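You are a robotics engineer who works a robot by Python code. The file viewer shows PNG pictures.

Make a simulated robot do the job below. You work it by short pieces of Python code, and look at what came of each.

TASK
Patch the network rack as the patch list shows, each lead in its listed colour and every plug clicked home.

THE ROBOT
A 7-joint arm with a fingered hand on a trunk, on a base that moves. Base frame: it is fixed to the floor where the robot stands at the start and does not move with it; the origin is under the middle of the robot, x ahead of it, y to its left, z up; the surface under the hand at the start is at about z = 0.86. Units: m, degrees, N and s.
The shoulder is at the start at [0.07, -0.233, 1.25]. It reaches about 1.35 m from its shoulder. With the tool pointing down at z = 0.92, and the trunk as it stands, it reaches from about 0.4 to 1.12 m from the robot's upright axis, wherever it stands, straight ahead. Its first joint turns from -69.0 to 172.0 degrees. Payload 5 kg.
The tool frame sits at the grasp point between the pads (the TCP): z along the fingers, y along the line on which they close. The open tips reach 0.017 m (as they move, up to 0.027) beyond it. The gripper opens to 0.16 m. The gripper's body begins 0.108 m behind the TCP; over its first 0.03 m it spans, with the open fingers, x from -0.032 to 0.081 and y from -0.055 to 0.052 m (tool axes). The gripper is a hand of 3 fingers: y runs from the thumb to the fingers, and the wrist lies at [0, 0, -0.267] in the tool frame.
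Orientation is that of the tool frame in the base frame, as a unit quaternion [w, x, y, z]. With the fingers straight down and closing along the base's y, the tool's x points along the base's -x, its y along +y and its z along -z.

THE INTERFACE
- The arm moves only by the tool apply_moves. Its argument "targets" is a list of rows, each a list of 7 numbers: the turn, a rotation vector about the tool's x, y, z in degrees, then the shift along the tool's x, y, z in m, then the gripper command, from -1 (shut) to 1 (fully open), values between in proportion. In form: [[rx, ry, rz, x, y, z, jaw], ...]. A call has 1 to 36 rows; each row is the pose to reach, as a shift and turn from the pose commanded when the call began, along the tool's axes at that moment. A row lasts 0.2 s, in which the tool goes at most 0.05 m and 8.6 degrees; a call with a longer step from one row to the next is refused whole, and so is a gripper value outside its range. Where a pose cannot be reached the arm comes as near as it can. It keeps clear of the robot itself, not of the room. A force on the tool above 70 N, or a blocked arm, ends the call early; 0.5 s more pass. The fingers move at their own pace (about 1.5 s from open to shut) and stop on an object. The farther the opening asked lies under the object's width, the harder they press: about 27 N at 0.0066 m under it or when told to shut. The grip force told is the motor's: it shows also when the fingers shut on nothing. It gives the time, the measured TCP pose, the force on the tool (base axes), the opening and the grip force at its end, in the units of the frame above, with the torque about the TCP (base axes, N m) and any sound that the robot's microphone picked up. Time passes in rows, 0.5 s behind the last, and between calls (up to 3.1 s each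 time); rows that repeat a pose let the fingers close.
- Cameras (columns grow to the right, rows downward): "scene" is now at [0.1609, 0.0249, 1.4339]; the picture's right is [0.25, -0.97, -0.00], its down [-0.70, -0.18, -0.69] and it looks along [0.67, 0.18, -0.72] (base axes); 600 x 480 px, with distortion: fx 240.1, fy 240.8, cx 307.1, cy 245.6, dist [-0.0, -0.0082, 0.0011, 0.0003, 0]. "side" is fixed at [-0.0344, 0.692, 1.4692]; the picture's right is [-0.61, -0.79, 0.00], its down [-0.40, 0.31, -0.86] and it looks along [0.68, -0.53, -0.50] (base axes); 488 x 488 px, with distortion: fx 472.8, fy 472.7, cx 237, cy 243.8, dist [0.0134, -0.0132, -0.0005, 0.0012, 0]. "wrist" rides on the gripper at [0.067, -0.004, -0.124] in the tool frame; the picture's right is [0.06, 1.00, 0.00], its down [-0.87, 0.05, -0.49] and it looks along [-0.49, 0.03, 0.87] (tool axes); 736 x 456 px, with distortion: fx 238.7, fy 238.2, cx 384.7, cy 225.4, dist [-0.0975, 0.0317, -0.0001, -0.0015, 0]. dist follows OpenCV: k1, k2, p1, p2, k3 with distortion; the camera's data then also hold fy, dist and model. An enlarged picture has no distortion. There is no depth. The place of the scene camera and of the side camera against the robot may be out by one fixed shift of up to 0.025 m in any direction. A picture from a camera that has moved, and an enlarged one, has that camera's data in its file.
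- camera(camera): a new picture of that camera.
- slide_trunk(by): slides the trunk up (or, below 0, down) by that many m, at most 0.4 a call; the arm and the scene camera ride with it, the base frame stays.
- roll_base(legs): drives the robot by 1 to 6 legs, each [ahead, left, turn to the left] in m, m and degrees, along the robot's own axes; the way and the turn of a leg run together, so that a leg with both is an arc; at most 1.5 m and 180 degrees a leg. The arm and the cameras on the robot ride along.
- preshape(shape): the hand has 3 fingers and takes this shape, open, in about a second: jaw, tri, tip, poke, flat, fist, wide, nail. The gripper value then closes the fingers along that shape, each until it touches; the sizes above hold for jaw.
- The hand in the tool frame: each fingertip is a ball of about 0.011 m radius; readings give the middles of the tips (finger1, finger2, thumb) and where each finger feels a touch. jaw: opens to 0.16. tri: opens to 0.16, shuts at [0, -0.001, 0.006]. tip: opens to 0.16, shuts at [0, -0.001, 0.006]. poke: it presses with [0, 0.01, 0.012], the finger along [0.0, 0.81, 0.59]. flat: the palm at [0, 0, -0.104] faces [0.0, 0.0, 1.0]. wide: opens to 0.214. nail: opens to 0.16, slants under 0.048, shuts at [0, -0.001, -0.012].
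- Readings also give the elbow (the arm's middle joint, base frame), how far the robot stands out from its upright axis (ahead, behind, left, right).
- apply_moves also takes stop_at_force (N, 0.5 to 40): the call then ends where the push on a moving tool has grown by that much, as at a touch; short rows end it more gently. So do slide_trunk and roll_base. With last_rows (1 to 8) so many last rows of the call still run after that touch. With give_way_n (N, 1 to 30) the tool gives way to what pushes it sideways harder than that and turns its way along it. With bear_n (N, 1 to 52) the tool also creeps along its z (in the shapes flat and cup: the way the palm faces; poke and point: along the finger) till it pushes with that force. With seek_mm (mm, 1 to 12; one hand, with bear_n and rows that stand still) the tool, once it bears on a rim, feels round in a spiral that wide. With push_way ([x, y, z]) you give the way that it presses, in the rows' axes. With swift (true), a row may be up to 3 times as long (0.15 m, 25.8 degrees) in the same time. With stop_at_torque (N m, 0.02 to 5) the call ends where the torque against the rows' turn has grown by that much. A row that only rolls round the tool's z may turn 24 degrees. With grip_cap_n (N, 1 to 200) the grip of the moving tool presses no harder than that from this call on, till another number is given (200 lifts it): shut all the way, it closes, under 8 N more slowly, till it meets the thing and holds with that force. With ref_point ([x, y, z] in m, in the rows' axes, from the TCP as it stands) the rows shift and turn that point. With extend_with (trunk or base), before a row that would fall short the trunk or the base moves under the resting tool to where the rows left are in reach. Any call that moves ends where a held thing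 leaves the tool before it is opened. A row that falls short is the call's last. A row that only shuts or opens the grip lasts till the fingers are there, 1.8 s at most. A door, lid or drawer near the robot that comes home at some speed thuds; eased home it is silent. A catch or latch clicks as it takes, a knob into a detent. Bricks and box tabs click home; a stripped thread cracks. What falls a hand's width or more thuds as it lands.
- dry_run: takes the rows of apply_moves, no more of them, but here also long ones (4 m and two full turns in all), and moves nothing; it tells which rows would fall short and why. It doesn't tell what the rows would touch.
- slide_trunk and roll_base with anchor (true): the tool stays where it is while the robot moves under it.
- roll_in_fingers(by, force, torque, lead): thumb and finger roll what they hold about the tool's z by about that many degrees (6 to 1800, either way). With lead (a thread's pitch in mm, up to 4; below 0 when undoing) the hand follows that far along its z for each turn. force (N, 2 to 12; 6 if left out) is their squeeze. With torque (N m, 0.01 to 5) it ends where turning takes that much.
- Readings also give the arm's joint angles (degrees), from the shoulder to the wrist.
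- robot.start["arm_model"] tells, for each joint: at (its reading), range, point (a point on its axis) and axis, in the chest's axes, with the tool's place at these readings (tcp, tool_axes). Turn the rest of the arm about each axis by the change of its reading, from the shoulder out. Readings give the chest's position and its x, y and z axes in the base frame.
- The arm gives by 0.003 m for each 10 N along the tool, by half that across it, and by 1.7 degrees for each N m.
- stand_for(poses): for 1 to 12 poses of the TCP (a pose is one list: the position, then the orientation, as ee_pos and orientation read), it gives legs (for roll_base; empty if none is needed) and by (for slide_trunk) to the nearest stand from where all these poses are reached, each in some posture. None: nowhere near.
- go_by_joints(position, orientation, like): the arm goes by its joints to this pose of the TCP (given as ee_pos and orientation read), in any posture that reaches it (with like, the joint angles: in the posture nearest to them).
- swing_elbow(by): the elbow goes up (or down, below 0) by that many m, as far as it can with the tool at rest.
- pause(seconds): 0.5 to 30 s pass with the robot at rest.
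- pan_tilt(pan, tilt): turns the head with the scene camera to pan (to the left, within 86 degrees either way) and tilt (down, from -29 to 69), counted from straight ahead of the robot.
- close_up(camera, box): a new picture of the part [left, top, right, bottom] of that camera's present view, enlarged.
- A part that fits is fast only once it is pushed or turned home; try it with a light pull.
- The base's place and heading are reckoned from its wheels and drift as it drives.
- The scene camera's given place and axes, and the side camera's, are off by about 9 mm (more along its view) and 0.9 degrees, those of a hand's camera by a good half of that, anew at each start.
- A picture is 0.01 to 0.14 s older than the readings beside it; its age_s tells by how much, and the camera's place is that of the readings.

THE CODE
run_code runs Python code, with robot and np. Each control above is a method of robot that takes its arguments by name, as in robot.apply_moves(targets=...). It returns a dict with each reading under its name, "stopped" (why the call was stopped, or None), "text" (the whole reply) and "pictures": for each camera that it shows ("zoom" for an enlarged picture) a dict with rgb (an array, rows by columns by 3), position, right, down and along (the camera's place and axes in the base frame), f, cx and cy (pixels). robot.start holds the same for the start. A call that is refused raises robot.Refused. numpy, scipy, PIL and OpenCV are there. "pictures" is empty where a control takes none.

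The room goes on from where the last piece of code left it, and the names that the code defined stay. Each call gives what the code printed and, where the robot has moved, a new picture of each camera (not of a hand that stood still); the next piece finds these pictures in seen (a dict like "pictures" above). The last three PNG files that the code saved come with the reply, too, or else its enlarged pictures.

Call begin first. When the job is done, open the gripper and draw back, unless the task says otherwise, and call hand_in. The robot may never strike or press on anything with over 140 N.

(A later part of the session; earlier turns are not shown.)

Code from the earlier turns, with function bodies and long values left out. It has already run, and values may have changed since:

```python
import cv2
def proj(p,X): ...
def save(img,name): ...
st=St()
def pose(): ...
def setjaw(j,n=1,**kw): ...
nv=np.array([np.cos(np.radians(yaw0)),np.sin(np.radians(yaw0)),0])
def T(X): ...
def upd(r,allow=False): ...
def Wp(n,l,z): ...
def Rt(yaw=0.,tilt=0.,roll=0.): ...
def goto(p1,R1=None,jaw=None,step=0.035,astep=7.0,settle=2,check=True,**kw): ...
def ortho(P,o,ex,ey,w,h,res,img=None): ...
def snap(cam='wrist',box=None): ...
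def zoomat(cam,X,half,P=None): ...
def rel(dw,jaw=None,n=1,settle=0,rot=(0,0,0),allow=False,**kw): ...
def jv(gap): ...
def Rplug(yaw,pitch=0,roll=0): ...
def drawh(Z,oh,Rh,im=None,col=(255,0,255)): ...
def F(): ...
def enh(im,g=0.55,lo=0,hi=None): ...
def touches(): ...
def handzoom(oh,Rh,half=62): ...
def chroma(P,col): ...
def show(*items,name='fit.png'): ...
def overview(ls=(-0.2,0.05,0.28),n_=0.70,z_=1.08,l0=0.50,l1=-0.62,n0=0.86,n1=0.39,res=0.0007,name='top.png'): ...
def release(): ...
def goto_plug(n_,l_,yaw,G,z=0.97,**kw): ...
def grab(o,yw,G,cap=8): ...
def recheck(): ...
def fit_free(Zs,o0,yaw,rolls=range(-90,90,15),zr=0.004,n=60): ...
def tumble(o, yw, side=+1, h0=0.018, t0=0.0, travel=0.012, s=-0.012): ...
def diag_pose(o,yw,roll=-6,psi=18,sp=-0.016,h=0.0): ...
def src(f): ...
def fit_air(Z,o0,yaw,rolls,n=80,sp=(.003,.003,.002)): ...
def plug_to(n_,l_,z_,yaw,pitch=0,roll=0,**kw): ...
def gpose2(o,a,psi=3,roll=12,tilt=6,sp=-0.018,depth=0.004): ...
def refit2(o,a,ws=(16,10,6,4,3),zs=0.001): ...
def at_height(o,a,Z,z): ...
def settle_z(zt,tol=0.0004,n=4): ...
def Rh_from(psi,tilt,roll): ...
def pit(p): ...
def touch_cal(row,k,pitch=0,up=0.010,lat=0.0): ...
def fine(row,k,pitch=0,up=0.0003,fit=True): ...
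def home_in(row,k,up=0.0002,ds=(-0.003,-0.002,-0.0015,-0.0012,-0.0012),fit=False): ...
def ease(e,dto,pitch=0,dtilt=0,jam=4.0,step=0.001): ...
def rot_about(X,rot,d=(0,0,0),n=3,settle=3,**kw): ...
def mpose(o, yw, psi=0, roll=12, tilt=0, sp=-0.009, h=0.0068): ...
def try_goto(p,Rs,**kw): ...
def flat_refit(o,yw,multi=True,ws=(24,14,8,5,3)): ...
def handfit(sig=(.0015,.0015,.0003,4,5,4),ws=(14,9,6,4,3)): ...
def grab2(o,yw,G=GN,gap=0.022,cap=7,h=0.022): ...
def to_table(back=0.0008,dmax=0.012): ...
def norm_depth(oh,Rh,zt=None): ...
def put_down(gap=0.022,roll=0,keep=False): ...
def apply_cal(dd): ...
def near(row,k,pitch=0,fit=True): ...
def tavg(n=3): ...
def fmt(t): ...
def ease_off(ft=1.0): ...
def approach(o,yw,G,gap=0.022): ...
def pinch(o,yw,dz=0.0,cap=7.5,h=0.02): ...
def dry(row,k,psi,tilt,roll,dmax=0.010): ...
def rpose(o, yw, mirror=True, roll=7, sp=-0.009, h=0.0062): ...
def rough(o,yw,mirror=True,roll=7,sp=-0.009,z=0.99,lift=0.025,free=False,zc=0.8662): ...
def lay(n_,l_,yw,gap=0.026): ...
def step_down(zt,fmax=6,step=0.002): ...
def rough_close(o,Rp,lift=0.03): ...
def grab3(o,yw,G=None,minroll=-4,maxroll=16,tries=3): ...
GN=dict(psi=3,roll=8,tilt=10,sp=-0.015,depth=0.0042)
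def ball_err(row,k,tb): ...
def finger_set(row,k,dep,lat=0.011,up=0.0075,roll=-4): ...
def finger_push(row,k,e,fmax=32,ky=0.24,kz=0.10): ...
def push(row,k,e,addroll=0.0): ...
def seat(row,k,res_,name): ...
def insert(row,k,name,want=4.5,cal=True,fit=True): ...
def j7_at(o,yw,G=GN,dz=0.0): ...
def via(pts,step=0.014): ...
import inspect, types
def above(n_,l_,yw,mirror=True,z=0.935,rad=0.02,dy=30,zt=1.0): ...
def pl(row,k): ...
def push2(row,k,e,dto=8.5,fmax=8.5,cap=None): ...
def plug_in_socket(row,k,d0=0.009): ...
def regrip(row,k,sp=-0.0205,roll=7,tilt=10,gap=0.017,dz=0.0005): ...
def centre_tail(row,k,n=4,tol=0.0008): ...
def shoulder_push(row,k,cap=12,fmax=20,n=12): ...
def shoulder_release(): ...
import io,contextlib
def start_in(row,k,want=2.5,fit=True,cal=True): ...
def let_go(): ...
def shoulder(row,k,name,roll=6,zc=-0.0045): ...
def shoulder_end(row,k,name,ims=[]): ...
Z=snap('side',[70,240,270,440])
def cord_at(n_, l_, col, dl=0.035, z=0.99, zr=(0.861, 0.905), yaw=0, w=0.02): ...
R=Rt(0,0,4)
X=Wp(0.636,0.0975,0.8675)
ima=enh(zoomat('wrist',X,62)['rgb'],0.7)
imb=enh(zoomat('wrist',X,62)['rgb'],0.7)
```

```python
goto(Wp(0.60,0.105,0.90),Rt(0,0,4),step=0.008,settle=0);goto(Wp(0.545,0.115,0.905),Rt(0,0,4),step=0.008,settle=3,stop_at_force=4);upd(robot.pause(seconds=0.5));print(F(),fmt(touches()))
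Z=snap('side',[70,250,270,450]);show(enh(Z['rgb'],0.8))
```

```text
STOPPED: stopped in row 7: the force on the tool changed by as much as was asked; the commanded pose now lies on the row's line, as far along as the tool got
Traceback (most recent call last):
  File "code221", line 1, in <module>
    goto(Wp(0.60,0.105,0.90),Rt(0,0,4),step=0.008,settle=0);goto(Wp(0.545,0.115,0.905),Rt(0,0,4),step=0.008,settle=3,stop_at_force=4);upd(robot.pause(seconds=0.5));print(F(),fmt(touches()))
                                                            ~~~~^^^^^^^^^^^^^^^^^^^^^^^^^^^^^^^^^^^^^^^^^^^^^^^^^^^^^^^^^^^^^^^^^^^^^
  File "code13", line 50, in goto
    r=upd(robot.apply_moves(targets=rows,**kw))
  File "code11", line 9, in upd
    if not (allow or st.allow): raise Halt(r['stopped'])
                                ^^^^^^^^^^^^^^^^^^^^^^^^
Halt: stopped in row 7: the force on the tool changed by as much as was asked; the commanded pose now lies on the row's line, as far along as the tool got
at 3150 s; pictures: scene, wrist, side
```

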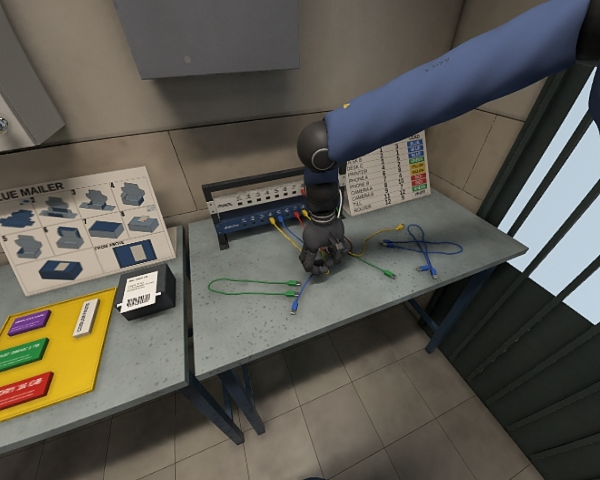

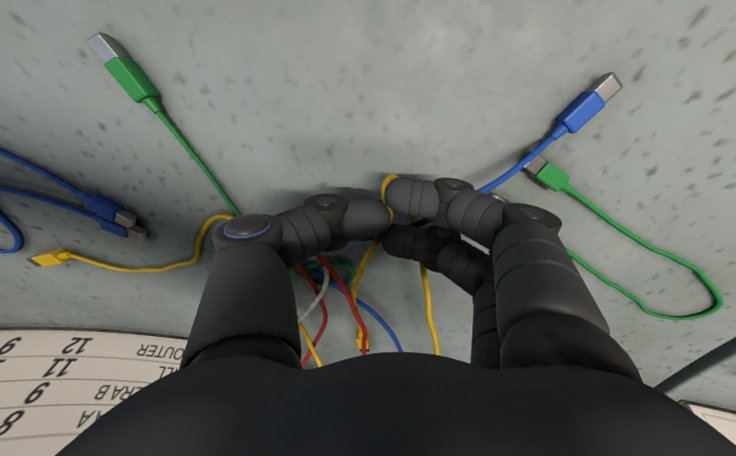

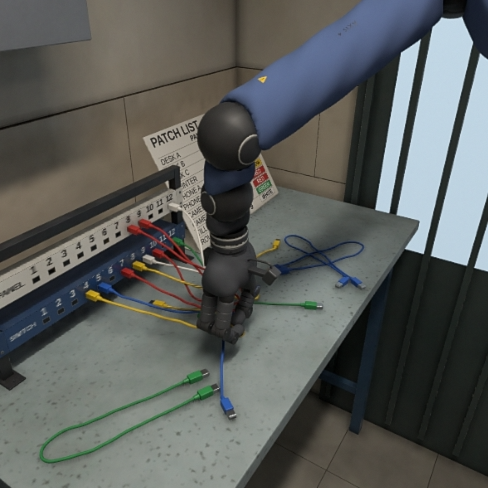

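```python
print(T(pose()[0]),F())
goto(Wp(0.563,0.11,0.874),Rt(0,0,4),step=0.008,settle=2);setjaw(jv(0.016),n=2);upd(robot.pause(seconds=0.6));rel([0,0,0.05],n=5)
overview(ls=(0.14,),n_=0.66,z_=1.06,l0=0.36,l1=-0.10,n0=0.86,n1=0.45,res=0.0005)
```

```text
[0.5669 0.1106 0.9045] [1.6 0.9 0.4]
at 3159 s; pictures: scene, wrist, side, top.png
```

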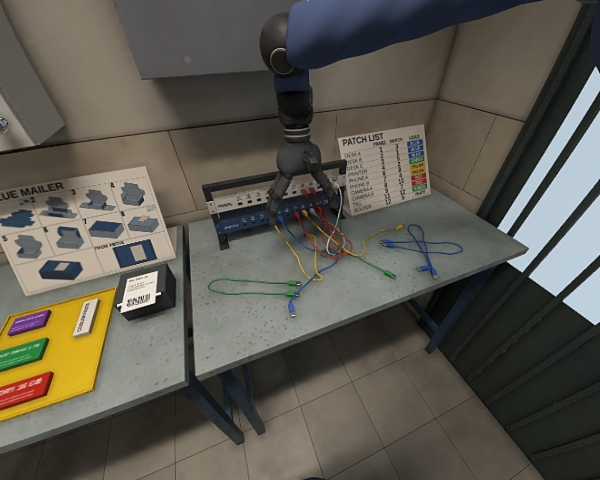

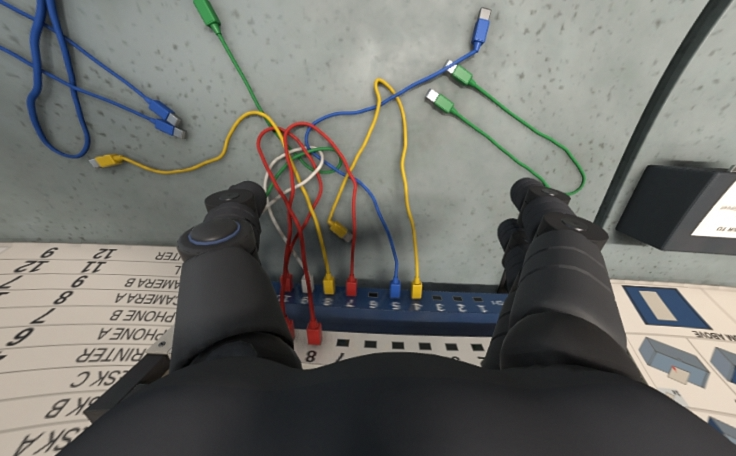

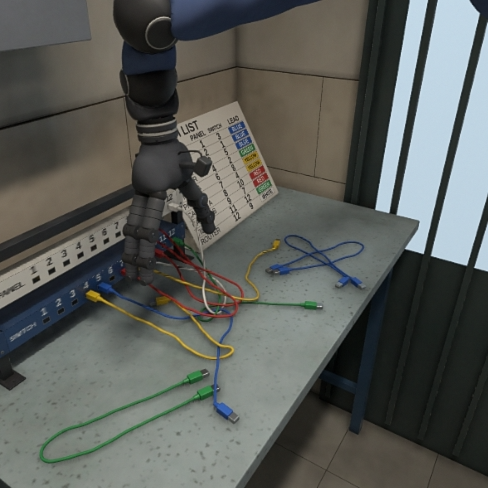

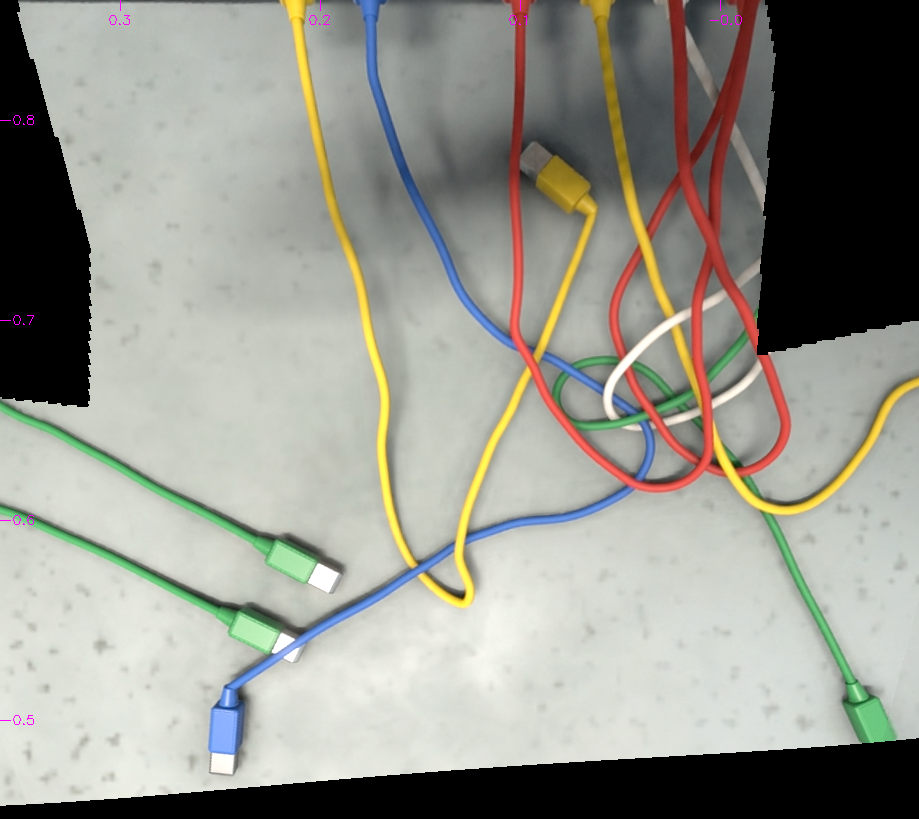

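```python
def cord_pinch(Xc,yaw,roll=4,gap=0.014,lift=0.012):
    R=Rt(yaw,0,roll);X=Xc.copy();X[2]=max(Xc[2]-0.0065,0.8650)
    goto(X+[0,0,0.06],R,jaw=jv(gap),settle=2,grip_cap_n=5);goto(X+[0,0,0.016],R,step=0.012,settle=3,stop_at_force=4);upd(robot.pause(seconds=0.5))
    with contextlib.redirect_stdout(io.StringIO()): step_down(X[2],fmax=3)
    print(T(pose()[0]),F());imb=enh(zoomat('wrist',X,62)['rgb'],0.7)
    setjaw(-1,n=1,grip_cap_n=6);upd(robot.pause(seconds=1.5))
    rel([0,0,lift],n=4,allow=True);upd(robot.pause(seconds=0.5));print(fmt(touches()),F())
    show(imb,enh(zoomat('wrist',pose()[0],62)['rgb'],0.7))
Xc=cord_at(0.638,0.113,'yellow',z=1.0,yaw=-22)
cord_pinch(Xc,-22)
```

```text
cord [0.6389 0.1152 0.87  ] 1.00
[0.6397 0.1145 0.8654] [-0.  -0.2  0.1]
[None, None, None] [ 0.2 -0.2 -0. ]
at 3181 s; pictures: scene, wrist, side, fit.png
```

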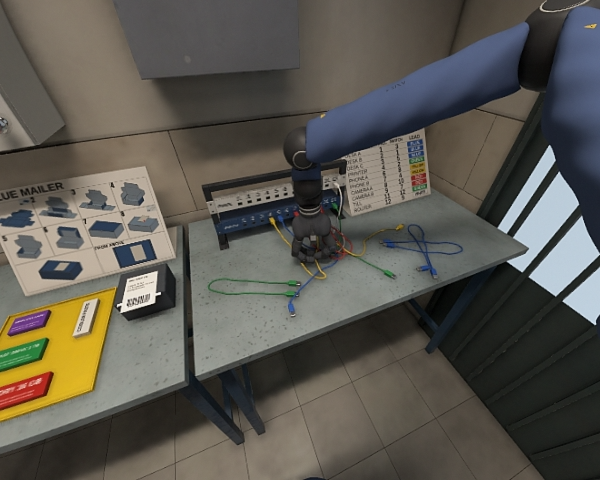

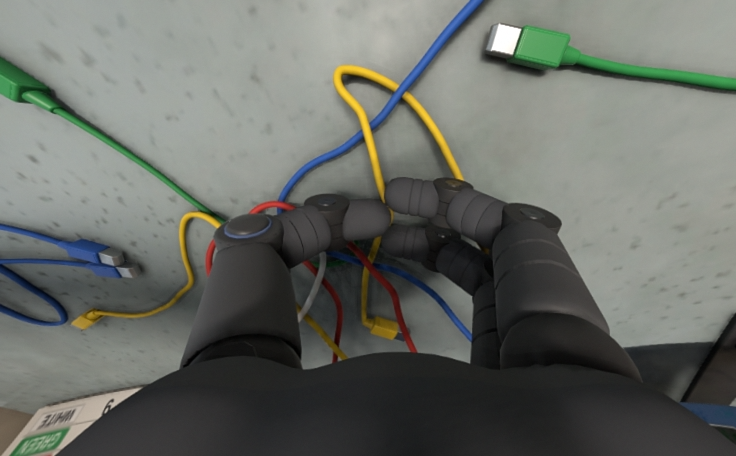

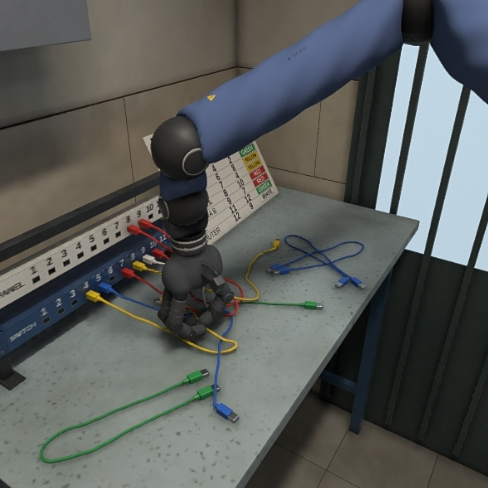

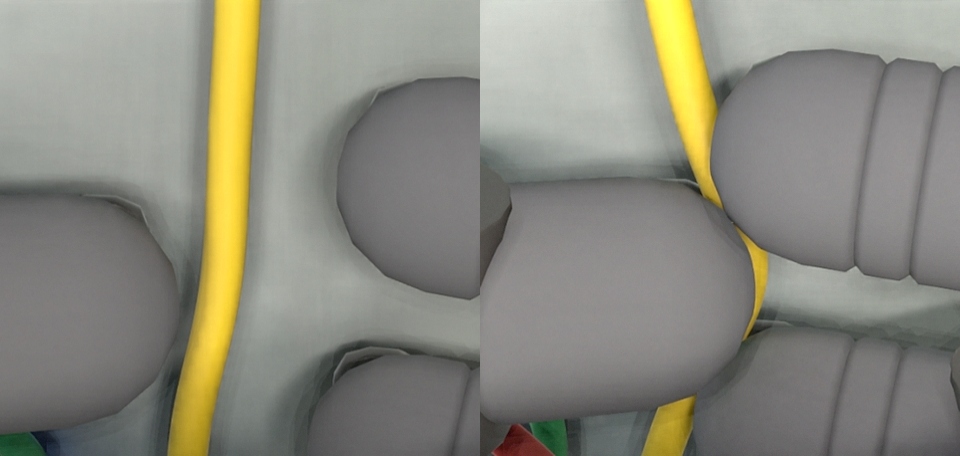

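```python
goto(Wp(0.59,0.128,0.885),Rt(-22,0,4),step=0.008,settle=0);st.allow=True
goto(Wp(0.515,0.125,0.895),Rt(-35,0,4),step=0.008,settle=3,stop_at_force=3);st.allow=False;upd(robot.pause(seconds=0.5));print(T(pose()[0]),F(),fmt(touches()))
Z=snap('side',[70,250,270,450]);show(enh(Z['rgb'],0.8))
```

```text
[0.5142 0.1252 0.896 ] [ 0.6  0.1 -0.3] [None, None, None]
at 3188 s; pictures: scene, wrist, side, fit.png
```

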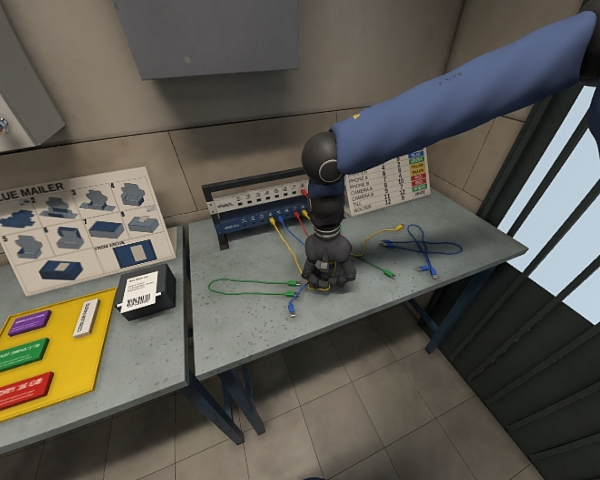

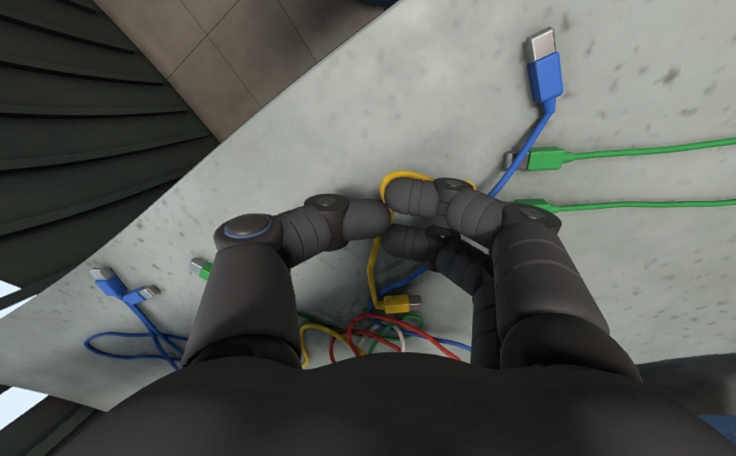

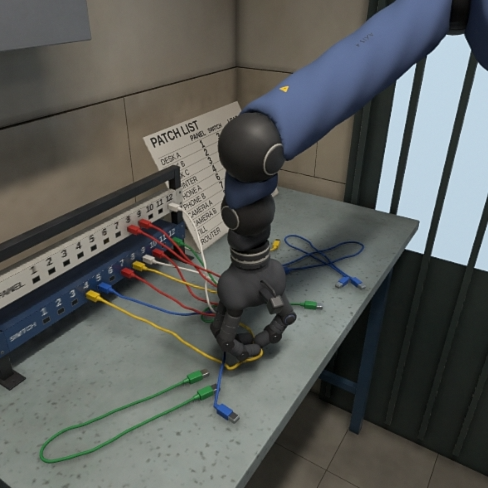

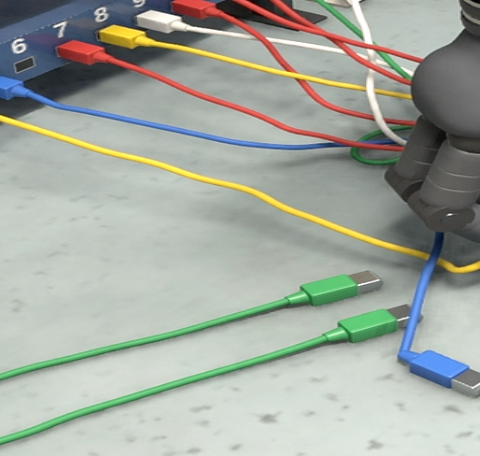

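```python
goto(Wp(0.525,0.125,0.975),Rt(-45,-8,4),step=0.012,settle=2);upd(robot.pause(seconds=0.5));ima=enh(snap('side',[140,250,340,450])['rgb'],0.8)
goto(Wp(0.515,0.125,0.965),Rt(-95,0,4),step=0.012,astep=4,settle=2);upd(robot.pause(seconds=0.8));print(F())
Z=snap('side',[140,250,340,450]);show(ima,enh(Z['rgb'],0.8))
```

```text
[ 0.3  0.1 -0.4]
at 3195 s; pictures: scene, wrist, side, fit.png
```

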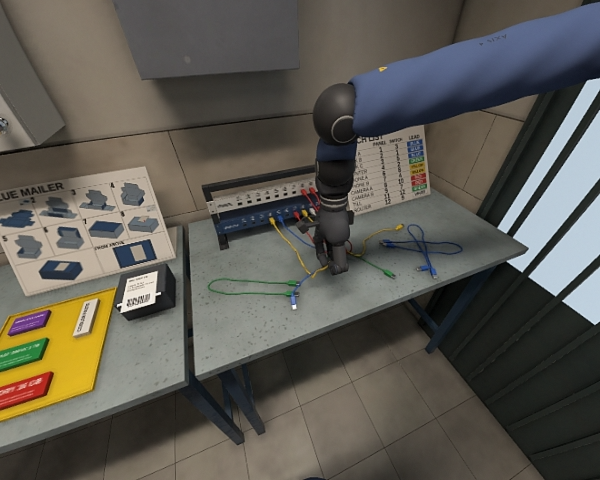

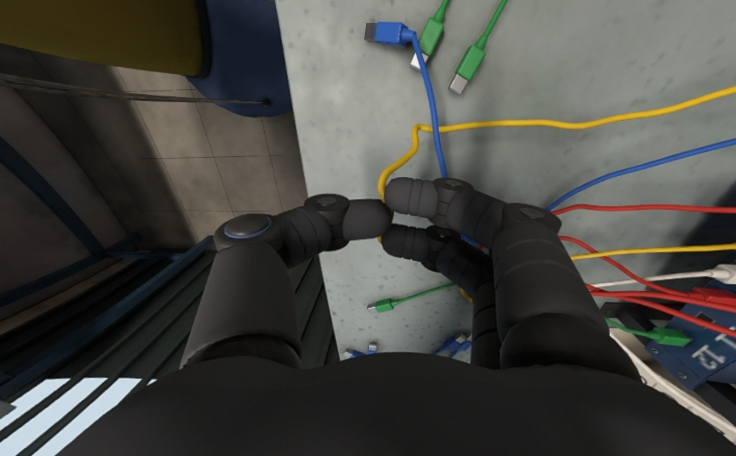

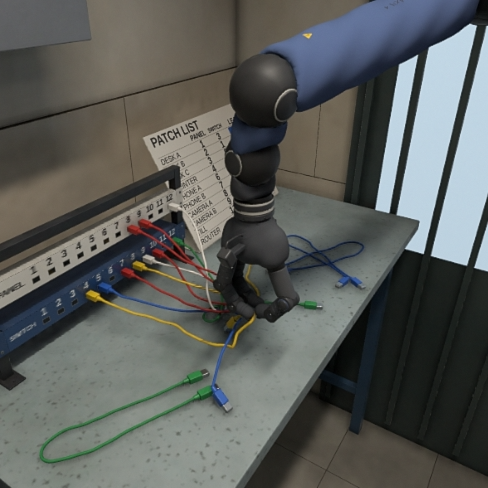

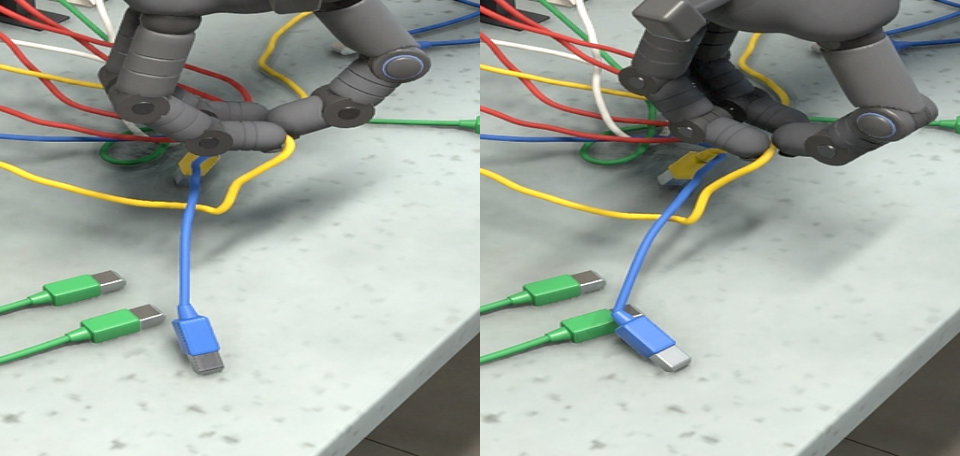

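```python
goto(Wp(0.52,0.125,0.91),Rt(-60,0,4),step=0.01,astep=4,settle=0);goto(Wp(0.515,0.125,0.872),Rt(-50,0,4),step=0.008,astep=4,settle=2)
setjaw(jv(0.016),n=2);upd(robot.pause(seconds=0.6));rel([0,0,0.05],n=5)
overview(ls=(0.12,),n_=0.63,z_=1.04,l0=0.34,l1=-0.12,n0=0.80,n1=0.43,res=0.0005)
```

```text
at 3207 s; pictures: scene, wrist, side, top.png
```

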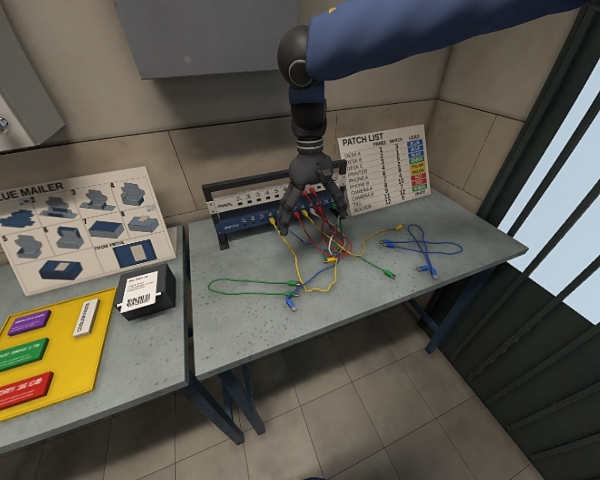

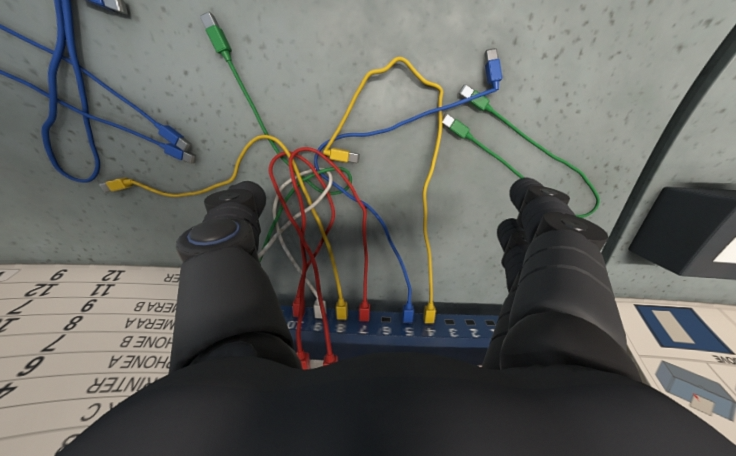

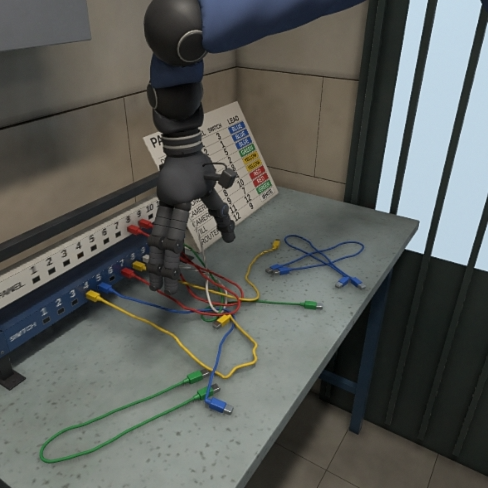

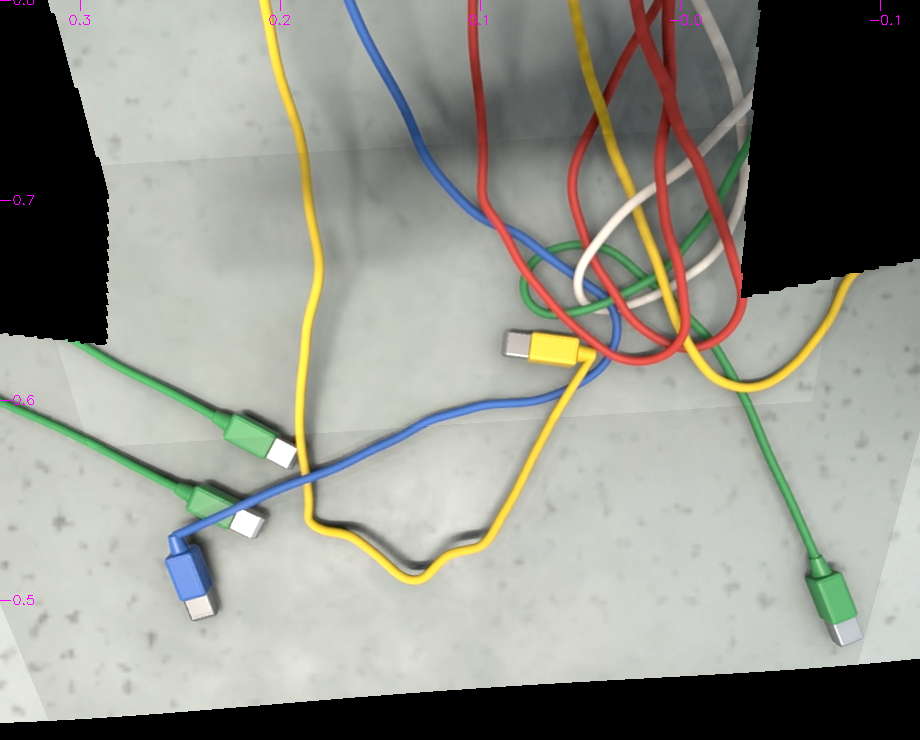

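```python
st.col='yellow'
o,yw=above(0.625,0.063,82,False,z=0.95,zt=1.02)
rough(o,yw,mirror=False,roll=7,sp=-0.0125,lift=0.012)
```

```text
found [0.6234 0.0758 0.866 ] 88 0.50
plug [0.6248 0.0769 0.8669] yaw 82.2 rms 0.73 sc 140 dz 2.3 | plug [0.6243 0.076  0.867 ] yaw 82.9 rms 0.81 sc 159 dz 4.1 | plug [0.6244 0.0771 0.8666] yaw 82.8 rms 0.68 sc 183 dz 1.5 | STOPPED: stopped in row 8: the force on the tool changed by as much as was asked; the commanded pose now lies on the row's line, as far along as the tool got
closed z 0.8679 [[9.0, 4.1, -1.3], None, [7.6, -9.9, -1.9]]
lifted 4.7 [[9.0, 3.9, -0.8], None, [6.7, -9.8, -1.8]]
at 3227 s; pictures: scene, wrist, side, fit.png
```

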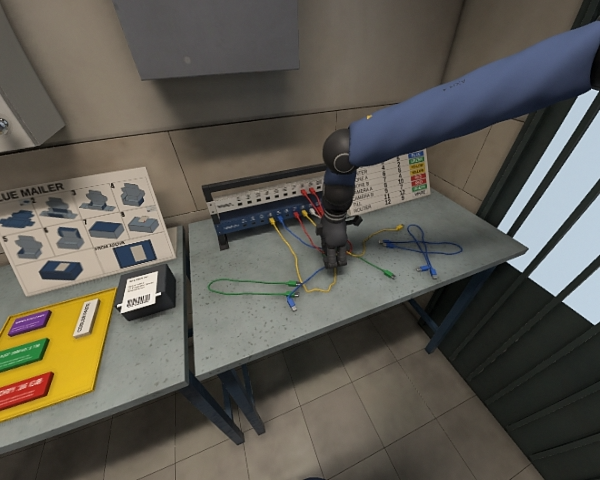

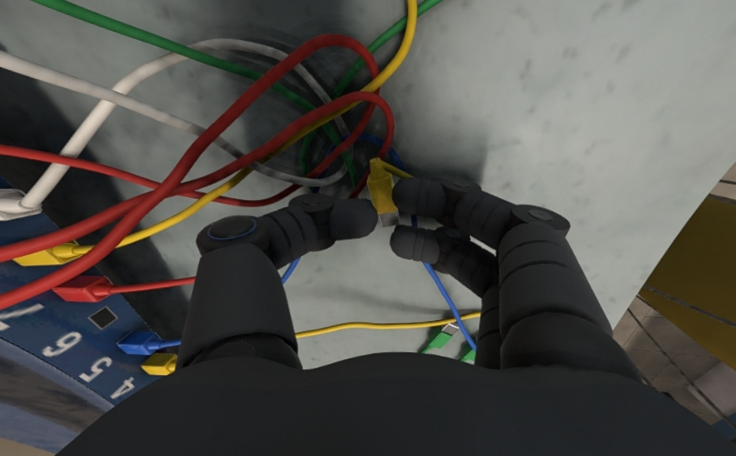

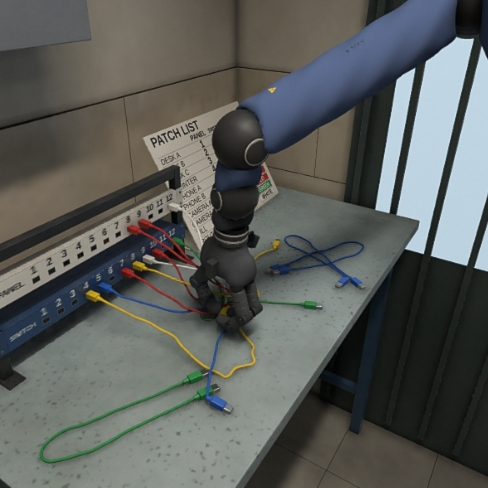

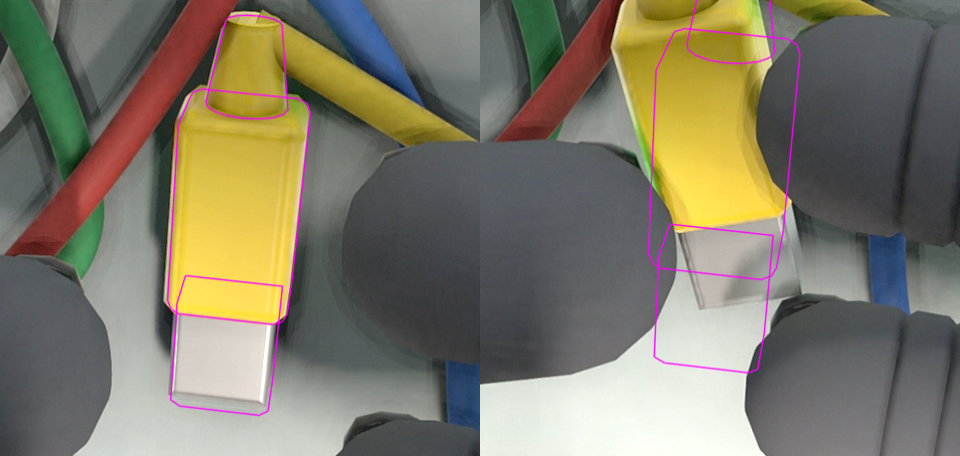

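```python
p,R=pose();st.Rh=R.T@Rplug(100);st.oh=st.oh+np.array([0.005,0.002,0])
via([(0.635,0.12,0.888,75,0),(0.68,0.20,0.897,50,0),(0.735,0.285,0.89,33,0)])
Z=snap('side',[20,260,250,470]);show(enh(Z['rgb'],0.8),drawh(handzoom(st.oh,st.Rh),st.oh,st.Rh))
```

```text
[[9.0, 4.4, -2.6], None, [6.6, -9.9, -2.3]] [-0.2  0.  -0.2]
at 3235 s; pictures: scene, wrist, side, fit.png
```

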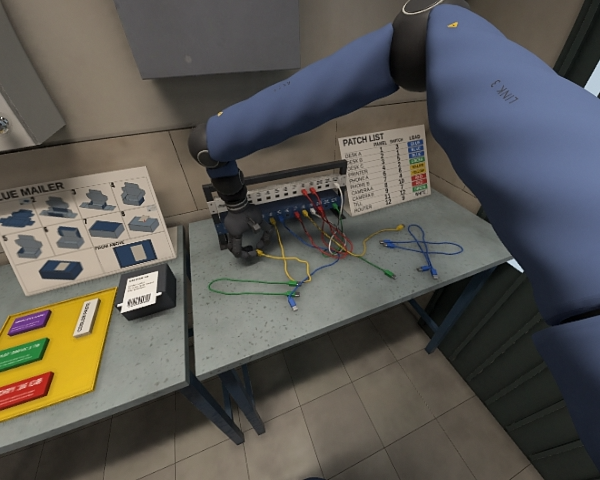

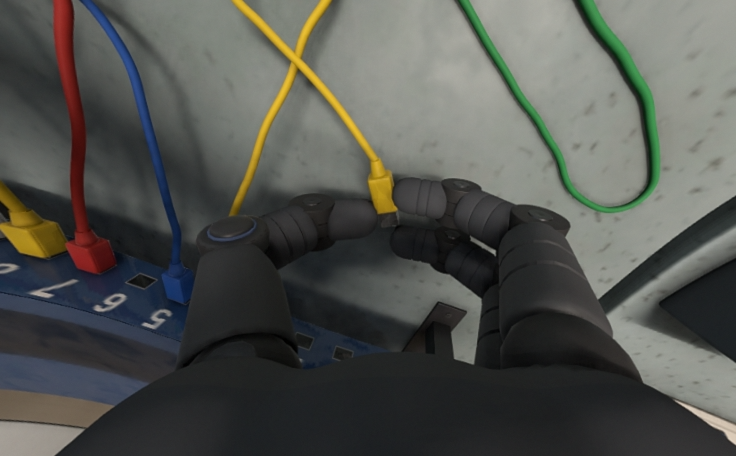

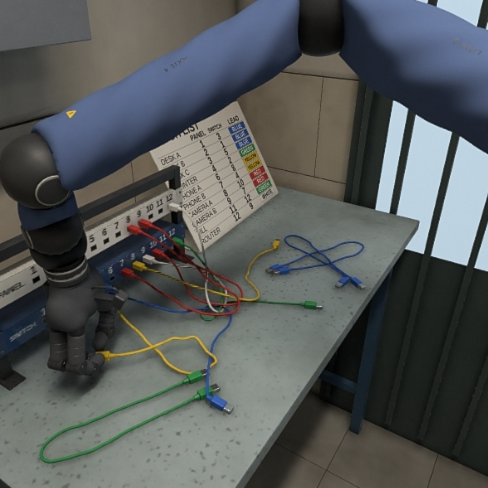

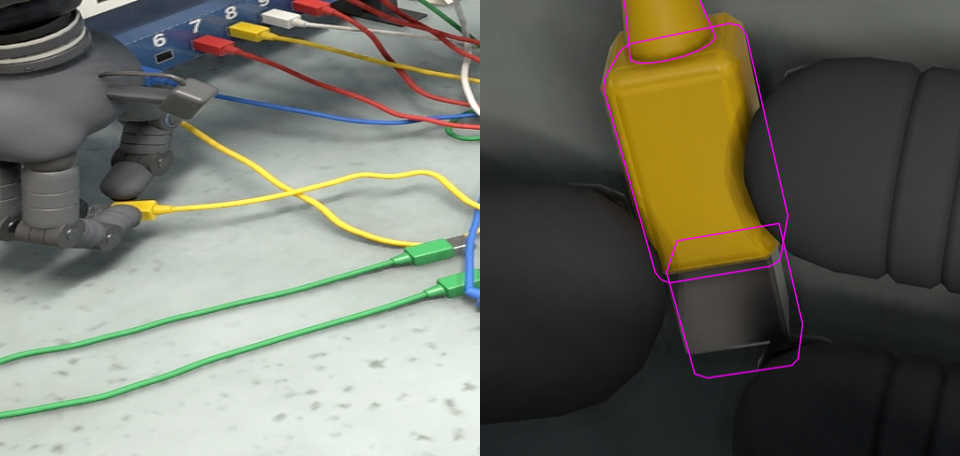

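```python
o,yw=lay(0.729,0.293,47)
o,yw=goto_plug(0.722,0.285,47,GN,z=0.93,rad=0.015,dy=24)
```

```text
STOPPED: stopped in row 8: the force on the tool changed by as much as was asked; the commanded pose now lies on the row's line, as far along as the tool got
laid [0.7298 0.2929 0.8666]
found [0.7301 0.2905 0.866 ] 43 0.60
plug [0.7268 0.2888 0.867 ] yaw 45.3 rms 0.78 sc 157 dz 2.8 |
at 3249 s; pictures: scene, wrist, side, fit.png
```

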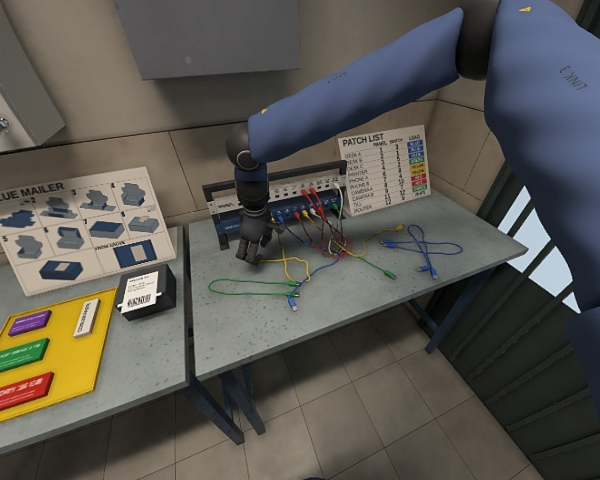

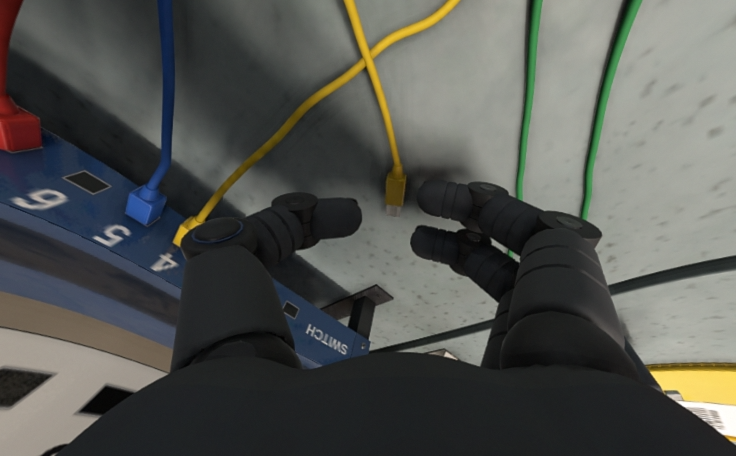

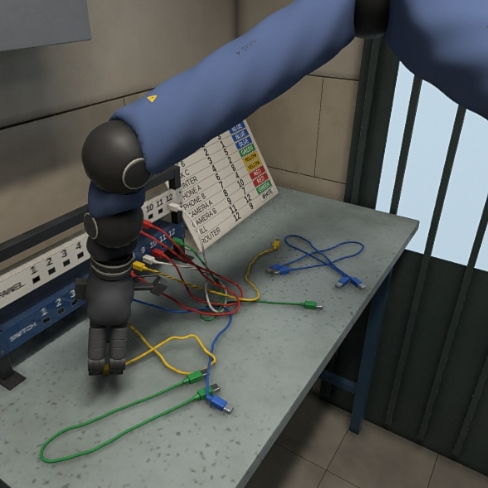

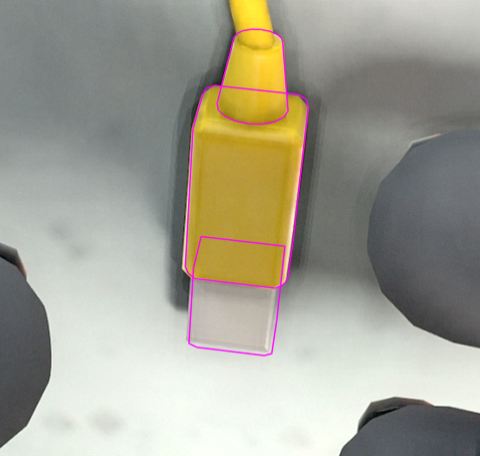

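```python
ok=grab3(o,yw,minroll=-3,maxroll=12);print(ok)
```

```text
plug [0.7271 0.2901 0.8667] yaw 44.1 rms 0.86 sc 164 dz 1.7 |  err [ -0.    0.8 -11.7]
plug [0.7265 0.2896 0.867 ] yaw 44.5 rms 0.60 sc 168 dz 2.7 |  err [-1.   0.2 -0.3]
plug [0.7278 0.2896 0.867 ] yaw 44.6 rms 0.60 sc 167 dz 4.5 |  err [ 1.9 -0.6 -2.7]
plug [0.7282 0.2901 0.867 ] yaw 44.6 rms 0.60 sc 167 dz 3.6 | STOPPED: stopped in row 5: the force on the tool changed by as much as was asked; the commanded pose now lies on the row's line, as far along as the tool got
table f 1.0 z 0.8651 [True, False, False]
 closed [[8.9, 4.4, -2.0], [-10.3, 6.1, -2.1], [-1.8, -8.2, -5.2]]
 closed [[10.3, 2.9, -2.9], [-11.3, 6.4, -3.7], [0.8, -8.1, -6.6]]
in hand d mm [ 2.4  0.8 -0.4] ypr [ 1.8 -1.6  3.5] rms 0.83 score 97 sd [0.2 0.  0.3 0.1 0.4 0.7]
oh [-19.9   0.9   1.3] [ 1.9 11.4 11.9]
 lifted 7.3 [None, [-10.2, 6.8, -0.9], [-6.9, -7.1, -2.2]]
in hand d mm [1.7 0.3 0.1] ypr [  0.1   3.9 -10.3] rms 0.58 score 78 sd [0.2 0.1 0.3 0.2 0.3 1.1]
oh [-19.7   0.7   2.2] psi,tilt,roll [0.4 7.7 1.4] 7.3 [None, [-9.6, 6.3, 1.4], [-12.9, -7.6, 2.7]]
== try 0 bad [0.4 7.7 1.4]
STOPPED: stopped in row 6: the force on the tool changed by as much as was asked; the commanded pose now lies on the row's line, as far along as the tool got
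down [0.7248 0.2898 0.87  ]
plug [0.7241 0.2922 0.8668] yaw 54.2 rms 0.77 sc 167 dz 2.1 |  err [ -1.9   2.7 -12.2]
plug [0.7215 0.2902 0.867 ] yaw 54.1 rms 0.69 sc 169 dz 2.8 |  err [-1.1 -0.1  0.9]
plug [0.7218 0.2897 0.867 ] yaw 54.0 rms 0.73 sc 169 dz 3.0 |  err [-0.2  0.3 -0.1]
STOPPED: stopped in row 8: the force on the tool changed by as much as was asked; the commanded pose now lies on the row's line, as far along as the tool got
table f 0.7 z 0.8657 [False, False, False]
 closed [[8.8, 3.0, -2.3], [-8.8, 4.4, -1.1], [-1.3, -9.2, -3.9]]
 closed [[9.2, 2.2, -2.1], [-11.2, 5.9, -4.1], [0.9, -8.1, -7.1]]
in hand d mm [-1.1  0.7 -0.3] ypr [ 1.7 -0.8  4.4] rms 0.84 score 82 sd [0.2 0.1 0.3 0.2 0.5 0.7]
oh [-22.7   0.3   3.7] [ 2.  11.9 12.7]
 lifted 7.9 [[9.1, 2.7, -1.9], [-10.3, 6.1, -1.9], [0.2, -7.0, -7.4]]
in hand d mm [ 0.1  0.6 -0.1] ypr [-2.2 -1.9 -4.6] rms 0.87 score 74 sd [0.2 0.1 0.3 0.2 0.4 0.8]
oh [-21.6   0.1   3. ] psi,tilt,roll [ 3.1 14.1  8. ] 7.9 [[-30.5, 0.9, -3.0], [-12.1, 6.2, 0.8], [-23.6, -6.8, 5.6]]
== try 1 OK [ 3.1 14.1  8. ]
True
at 3311 s; pictures: scene, wrist, side, fit.png
```

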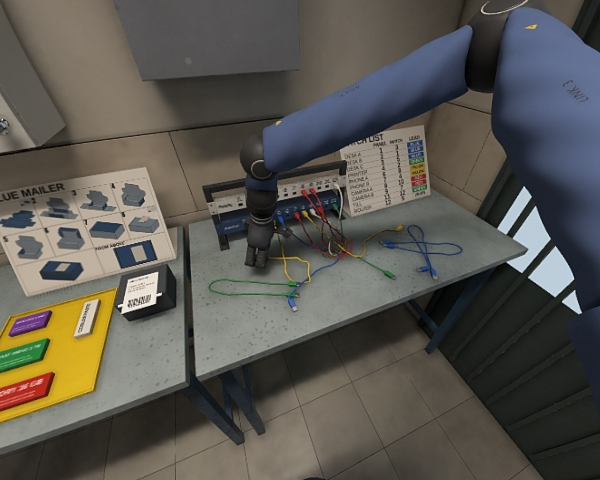

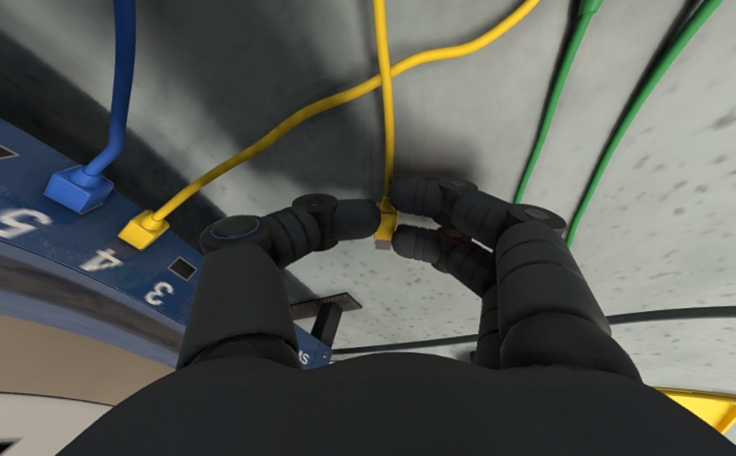

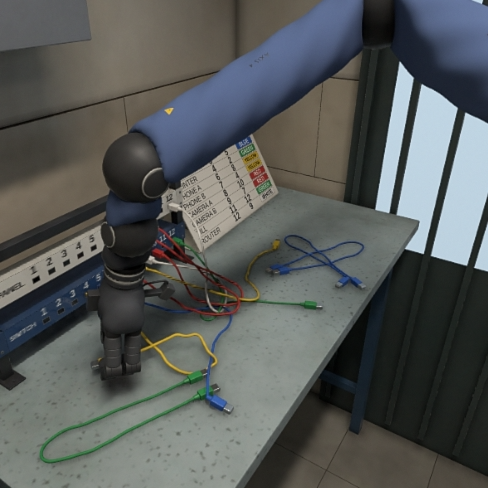

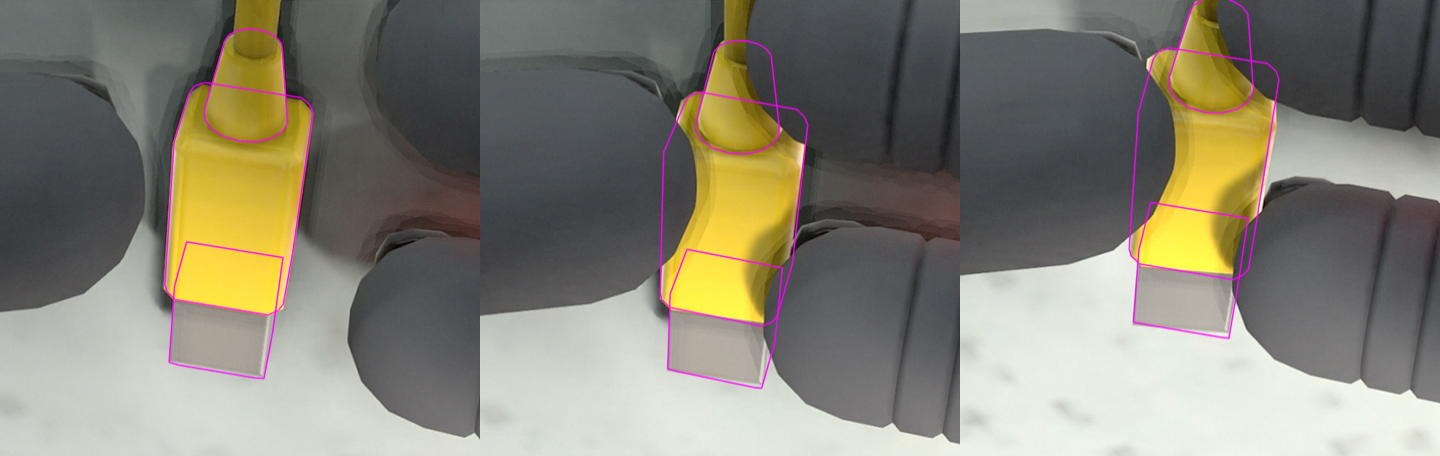

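```python
exec(inspect.getsource(push).replace('grip_cap_n=16','grip_cap_n=8').replace('f[0]<-8.5 or d>9.0','f[0]<-7.5 or d>8.0'))
via([(0.715,0.25,0.94,35,0),(0.715,0.18,1.0,15,0),(0.73,0.11,1.033,0,0),(0.776,pl('P',7)[1],1.030,0,0)])
start_in('P',7)
```

```text
[[9.5, 2.0, -1.0], [-8.9, 6.1, -2.0], [-1.1, -7.1, -6.1]] [ 0.2  0.1 -0.4]
in hand d mm [ 0.2  0.2 -0.1] ypr [-0.9  0.8 -8.3] rms 0.61 score 92 sd [0.1 0.  0.3 0.2 0.3 0.8]
oh [-21.4  -0.3   2.8] psi,tilt,roll [ 2.  13.7 -0.5] 7.3 [[-31.0, 1.2, -3.6], [-13.5, 5.9, 1.7], [-21.6, -7.6, 3.7]]
e [-2.4 -0.2  0.4] [-0.5  1.  -0.8] [[9.3, 3.5, -1.3], [-9.1, 6.8, -2.1], [-0.4, -7.5, -5.4]]
-1.3:[0.0, -0.2, -0.2] -0.2:[0.0, -0.2, -0.6] 1.0:[0.2, -0.2, -0.4] 1.9:[-0.8, -0.9, -0.2] 2.5:[-3.3, -0.5, -0.6] 3.5:[-3.9, -0.8, 0.3] 4.7:[-3.1, -1.0, 0.4] 5.2:[-6.0, -0.2, 1.5] 6.4:[-5.6, -0.2, 0.8] 7.1:[-7.7, -0.4, 1.7] [[9.2, 3.4, -1.3], [-12.6, 5.8, -1.7], [-4.0, -12.4, -3.5]] 8.0
rack n=8 dt [-0.7  0.3 -0.6] rms 0.09 | tip-socket (in,left,up) mm [ 6.3  -0.37  0.11] ypr [-0.6  0.8 -3.9]
at 3349 s; pictures: scene, wrist, side, fit.png
```

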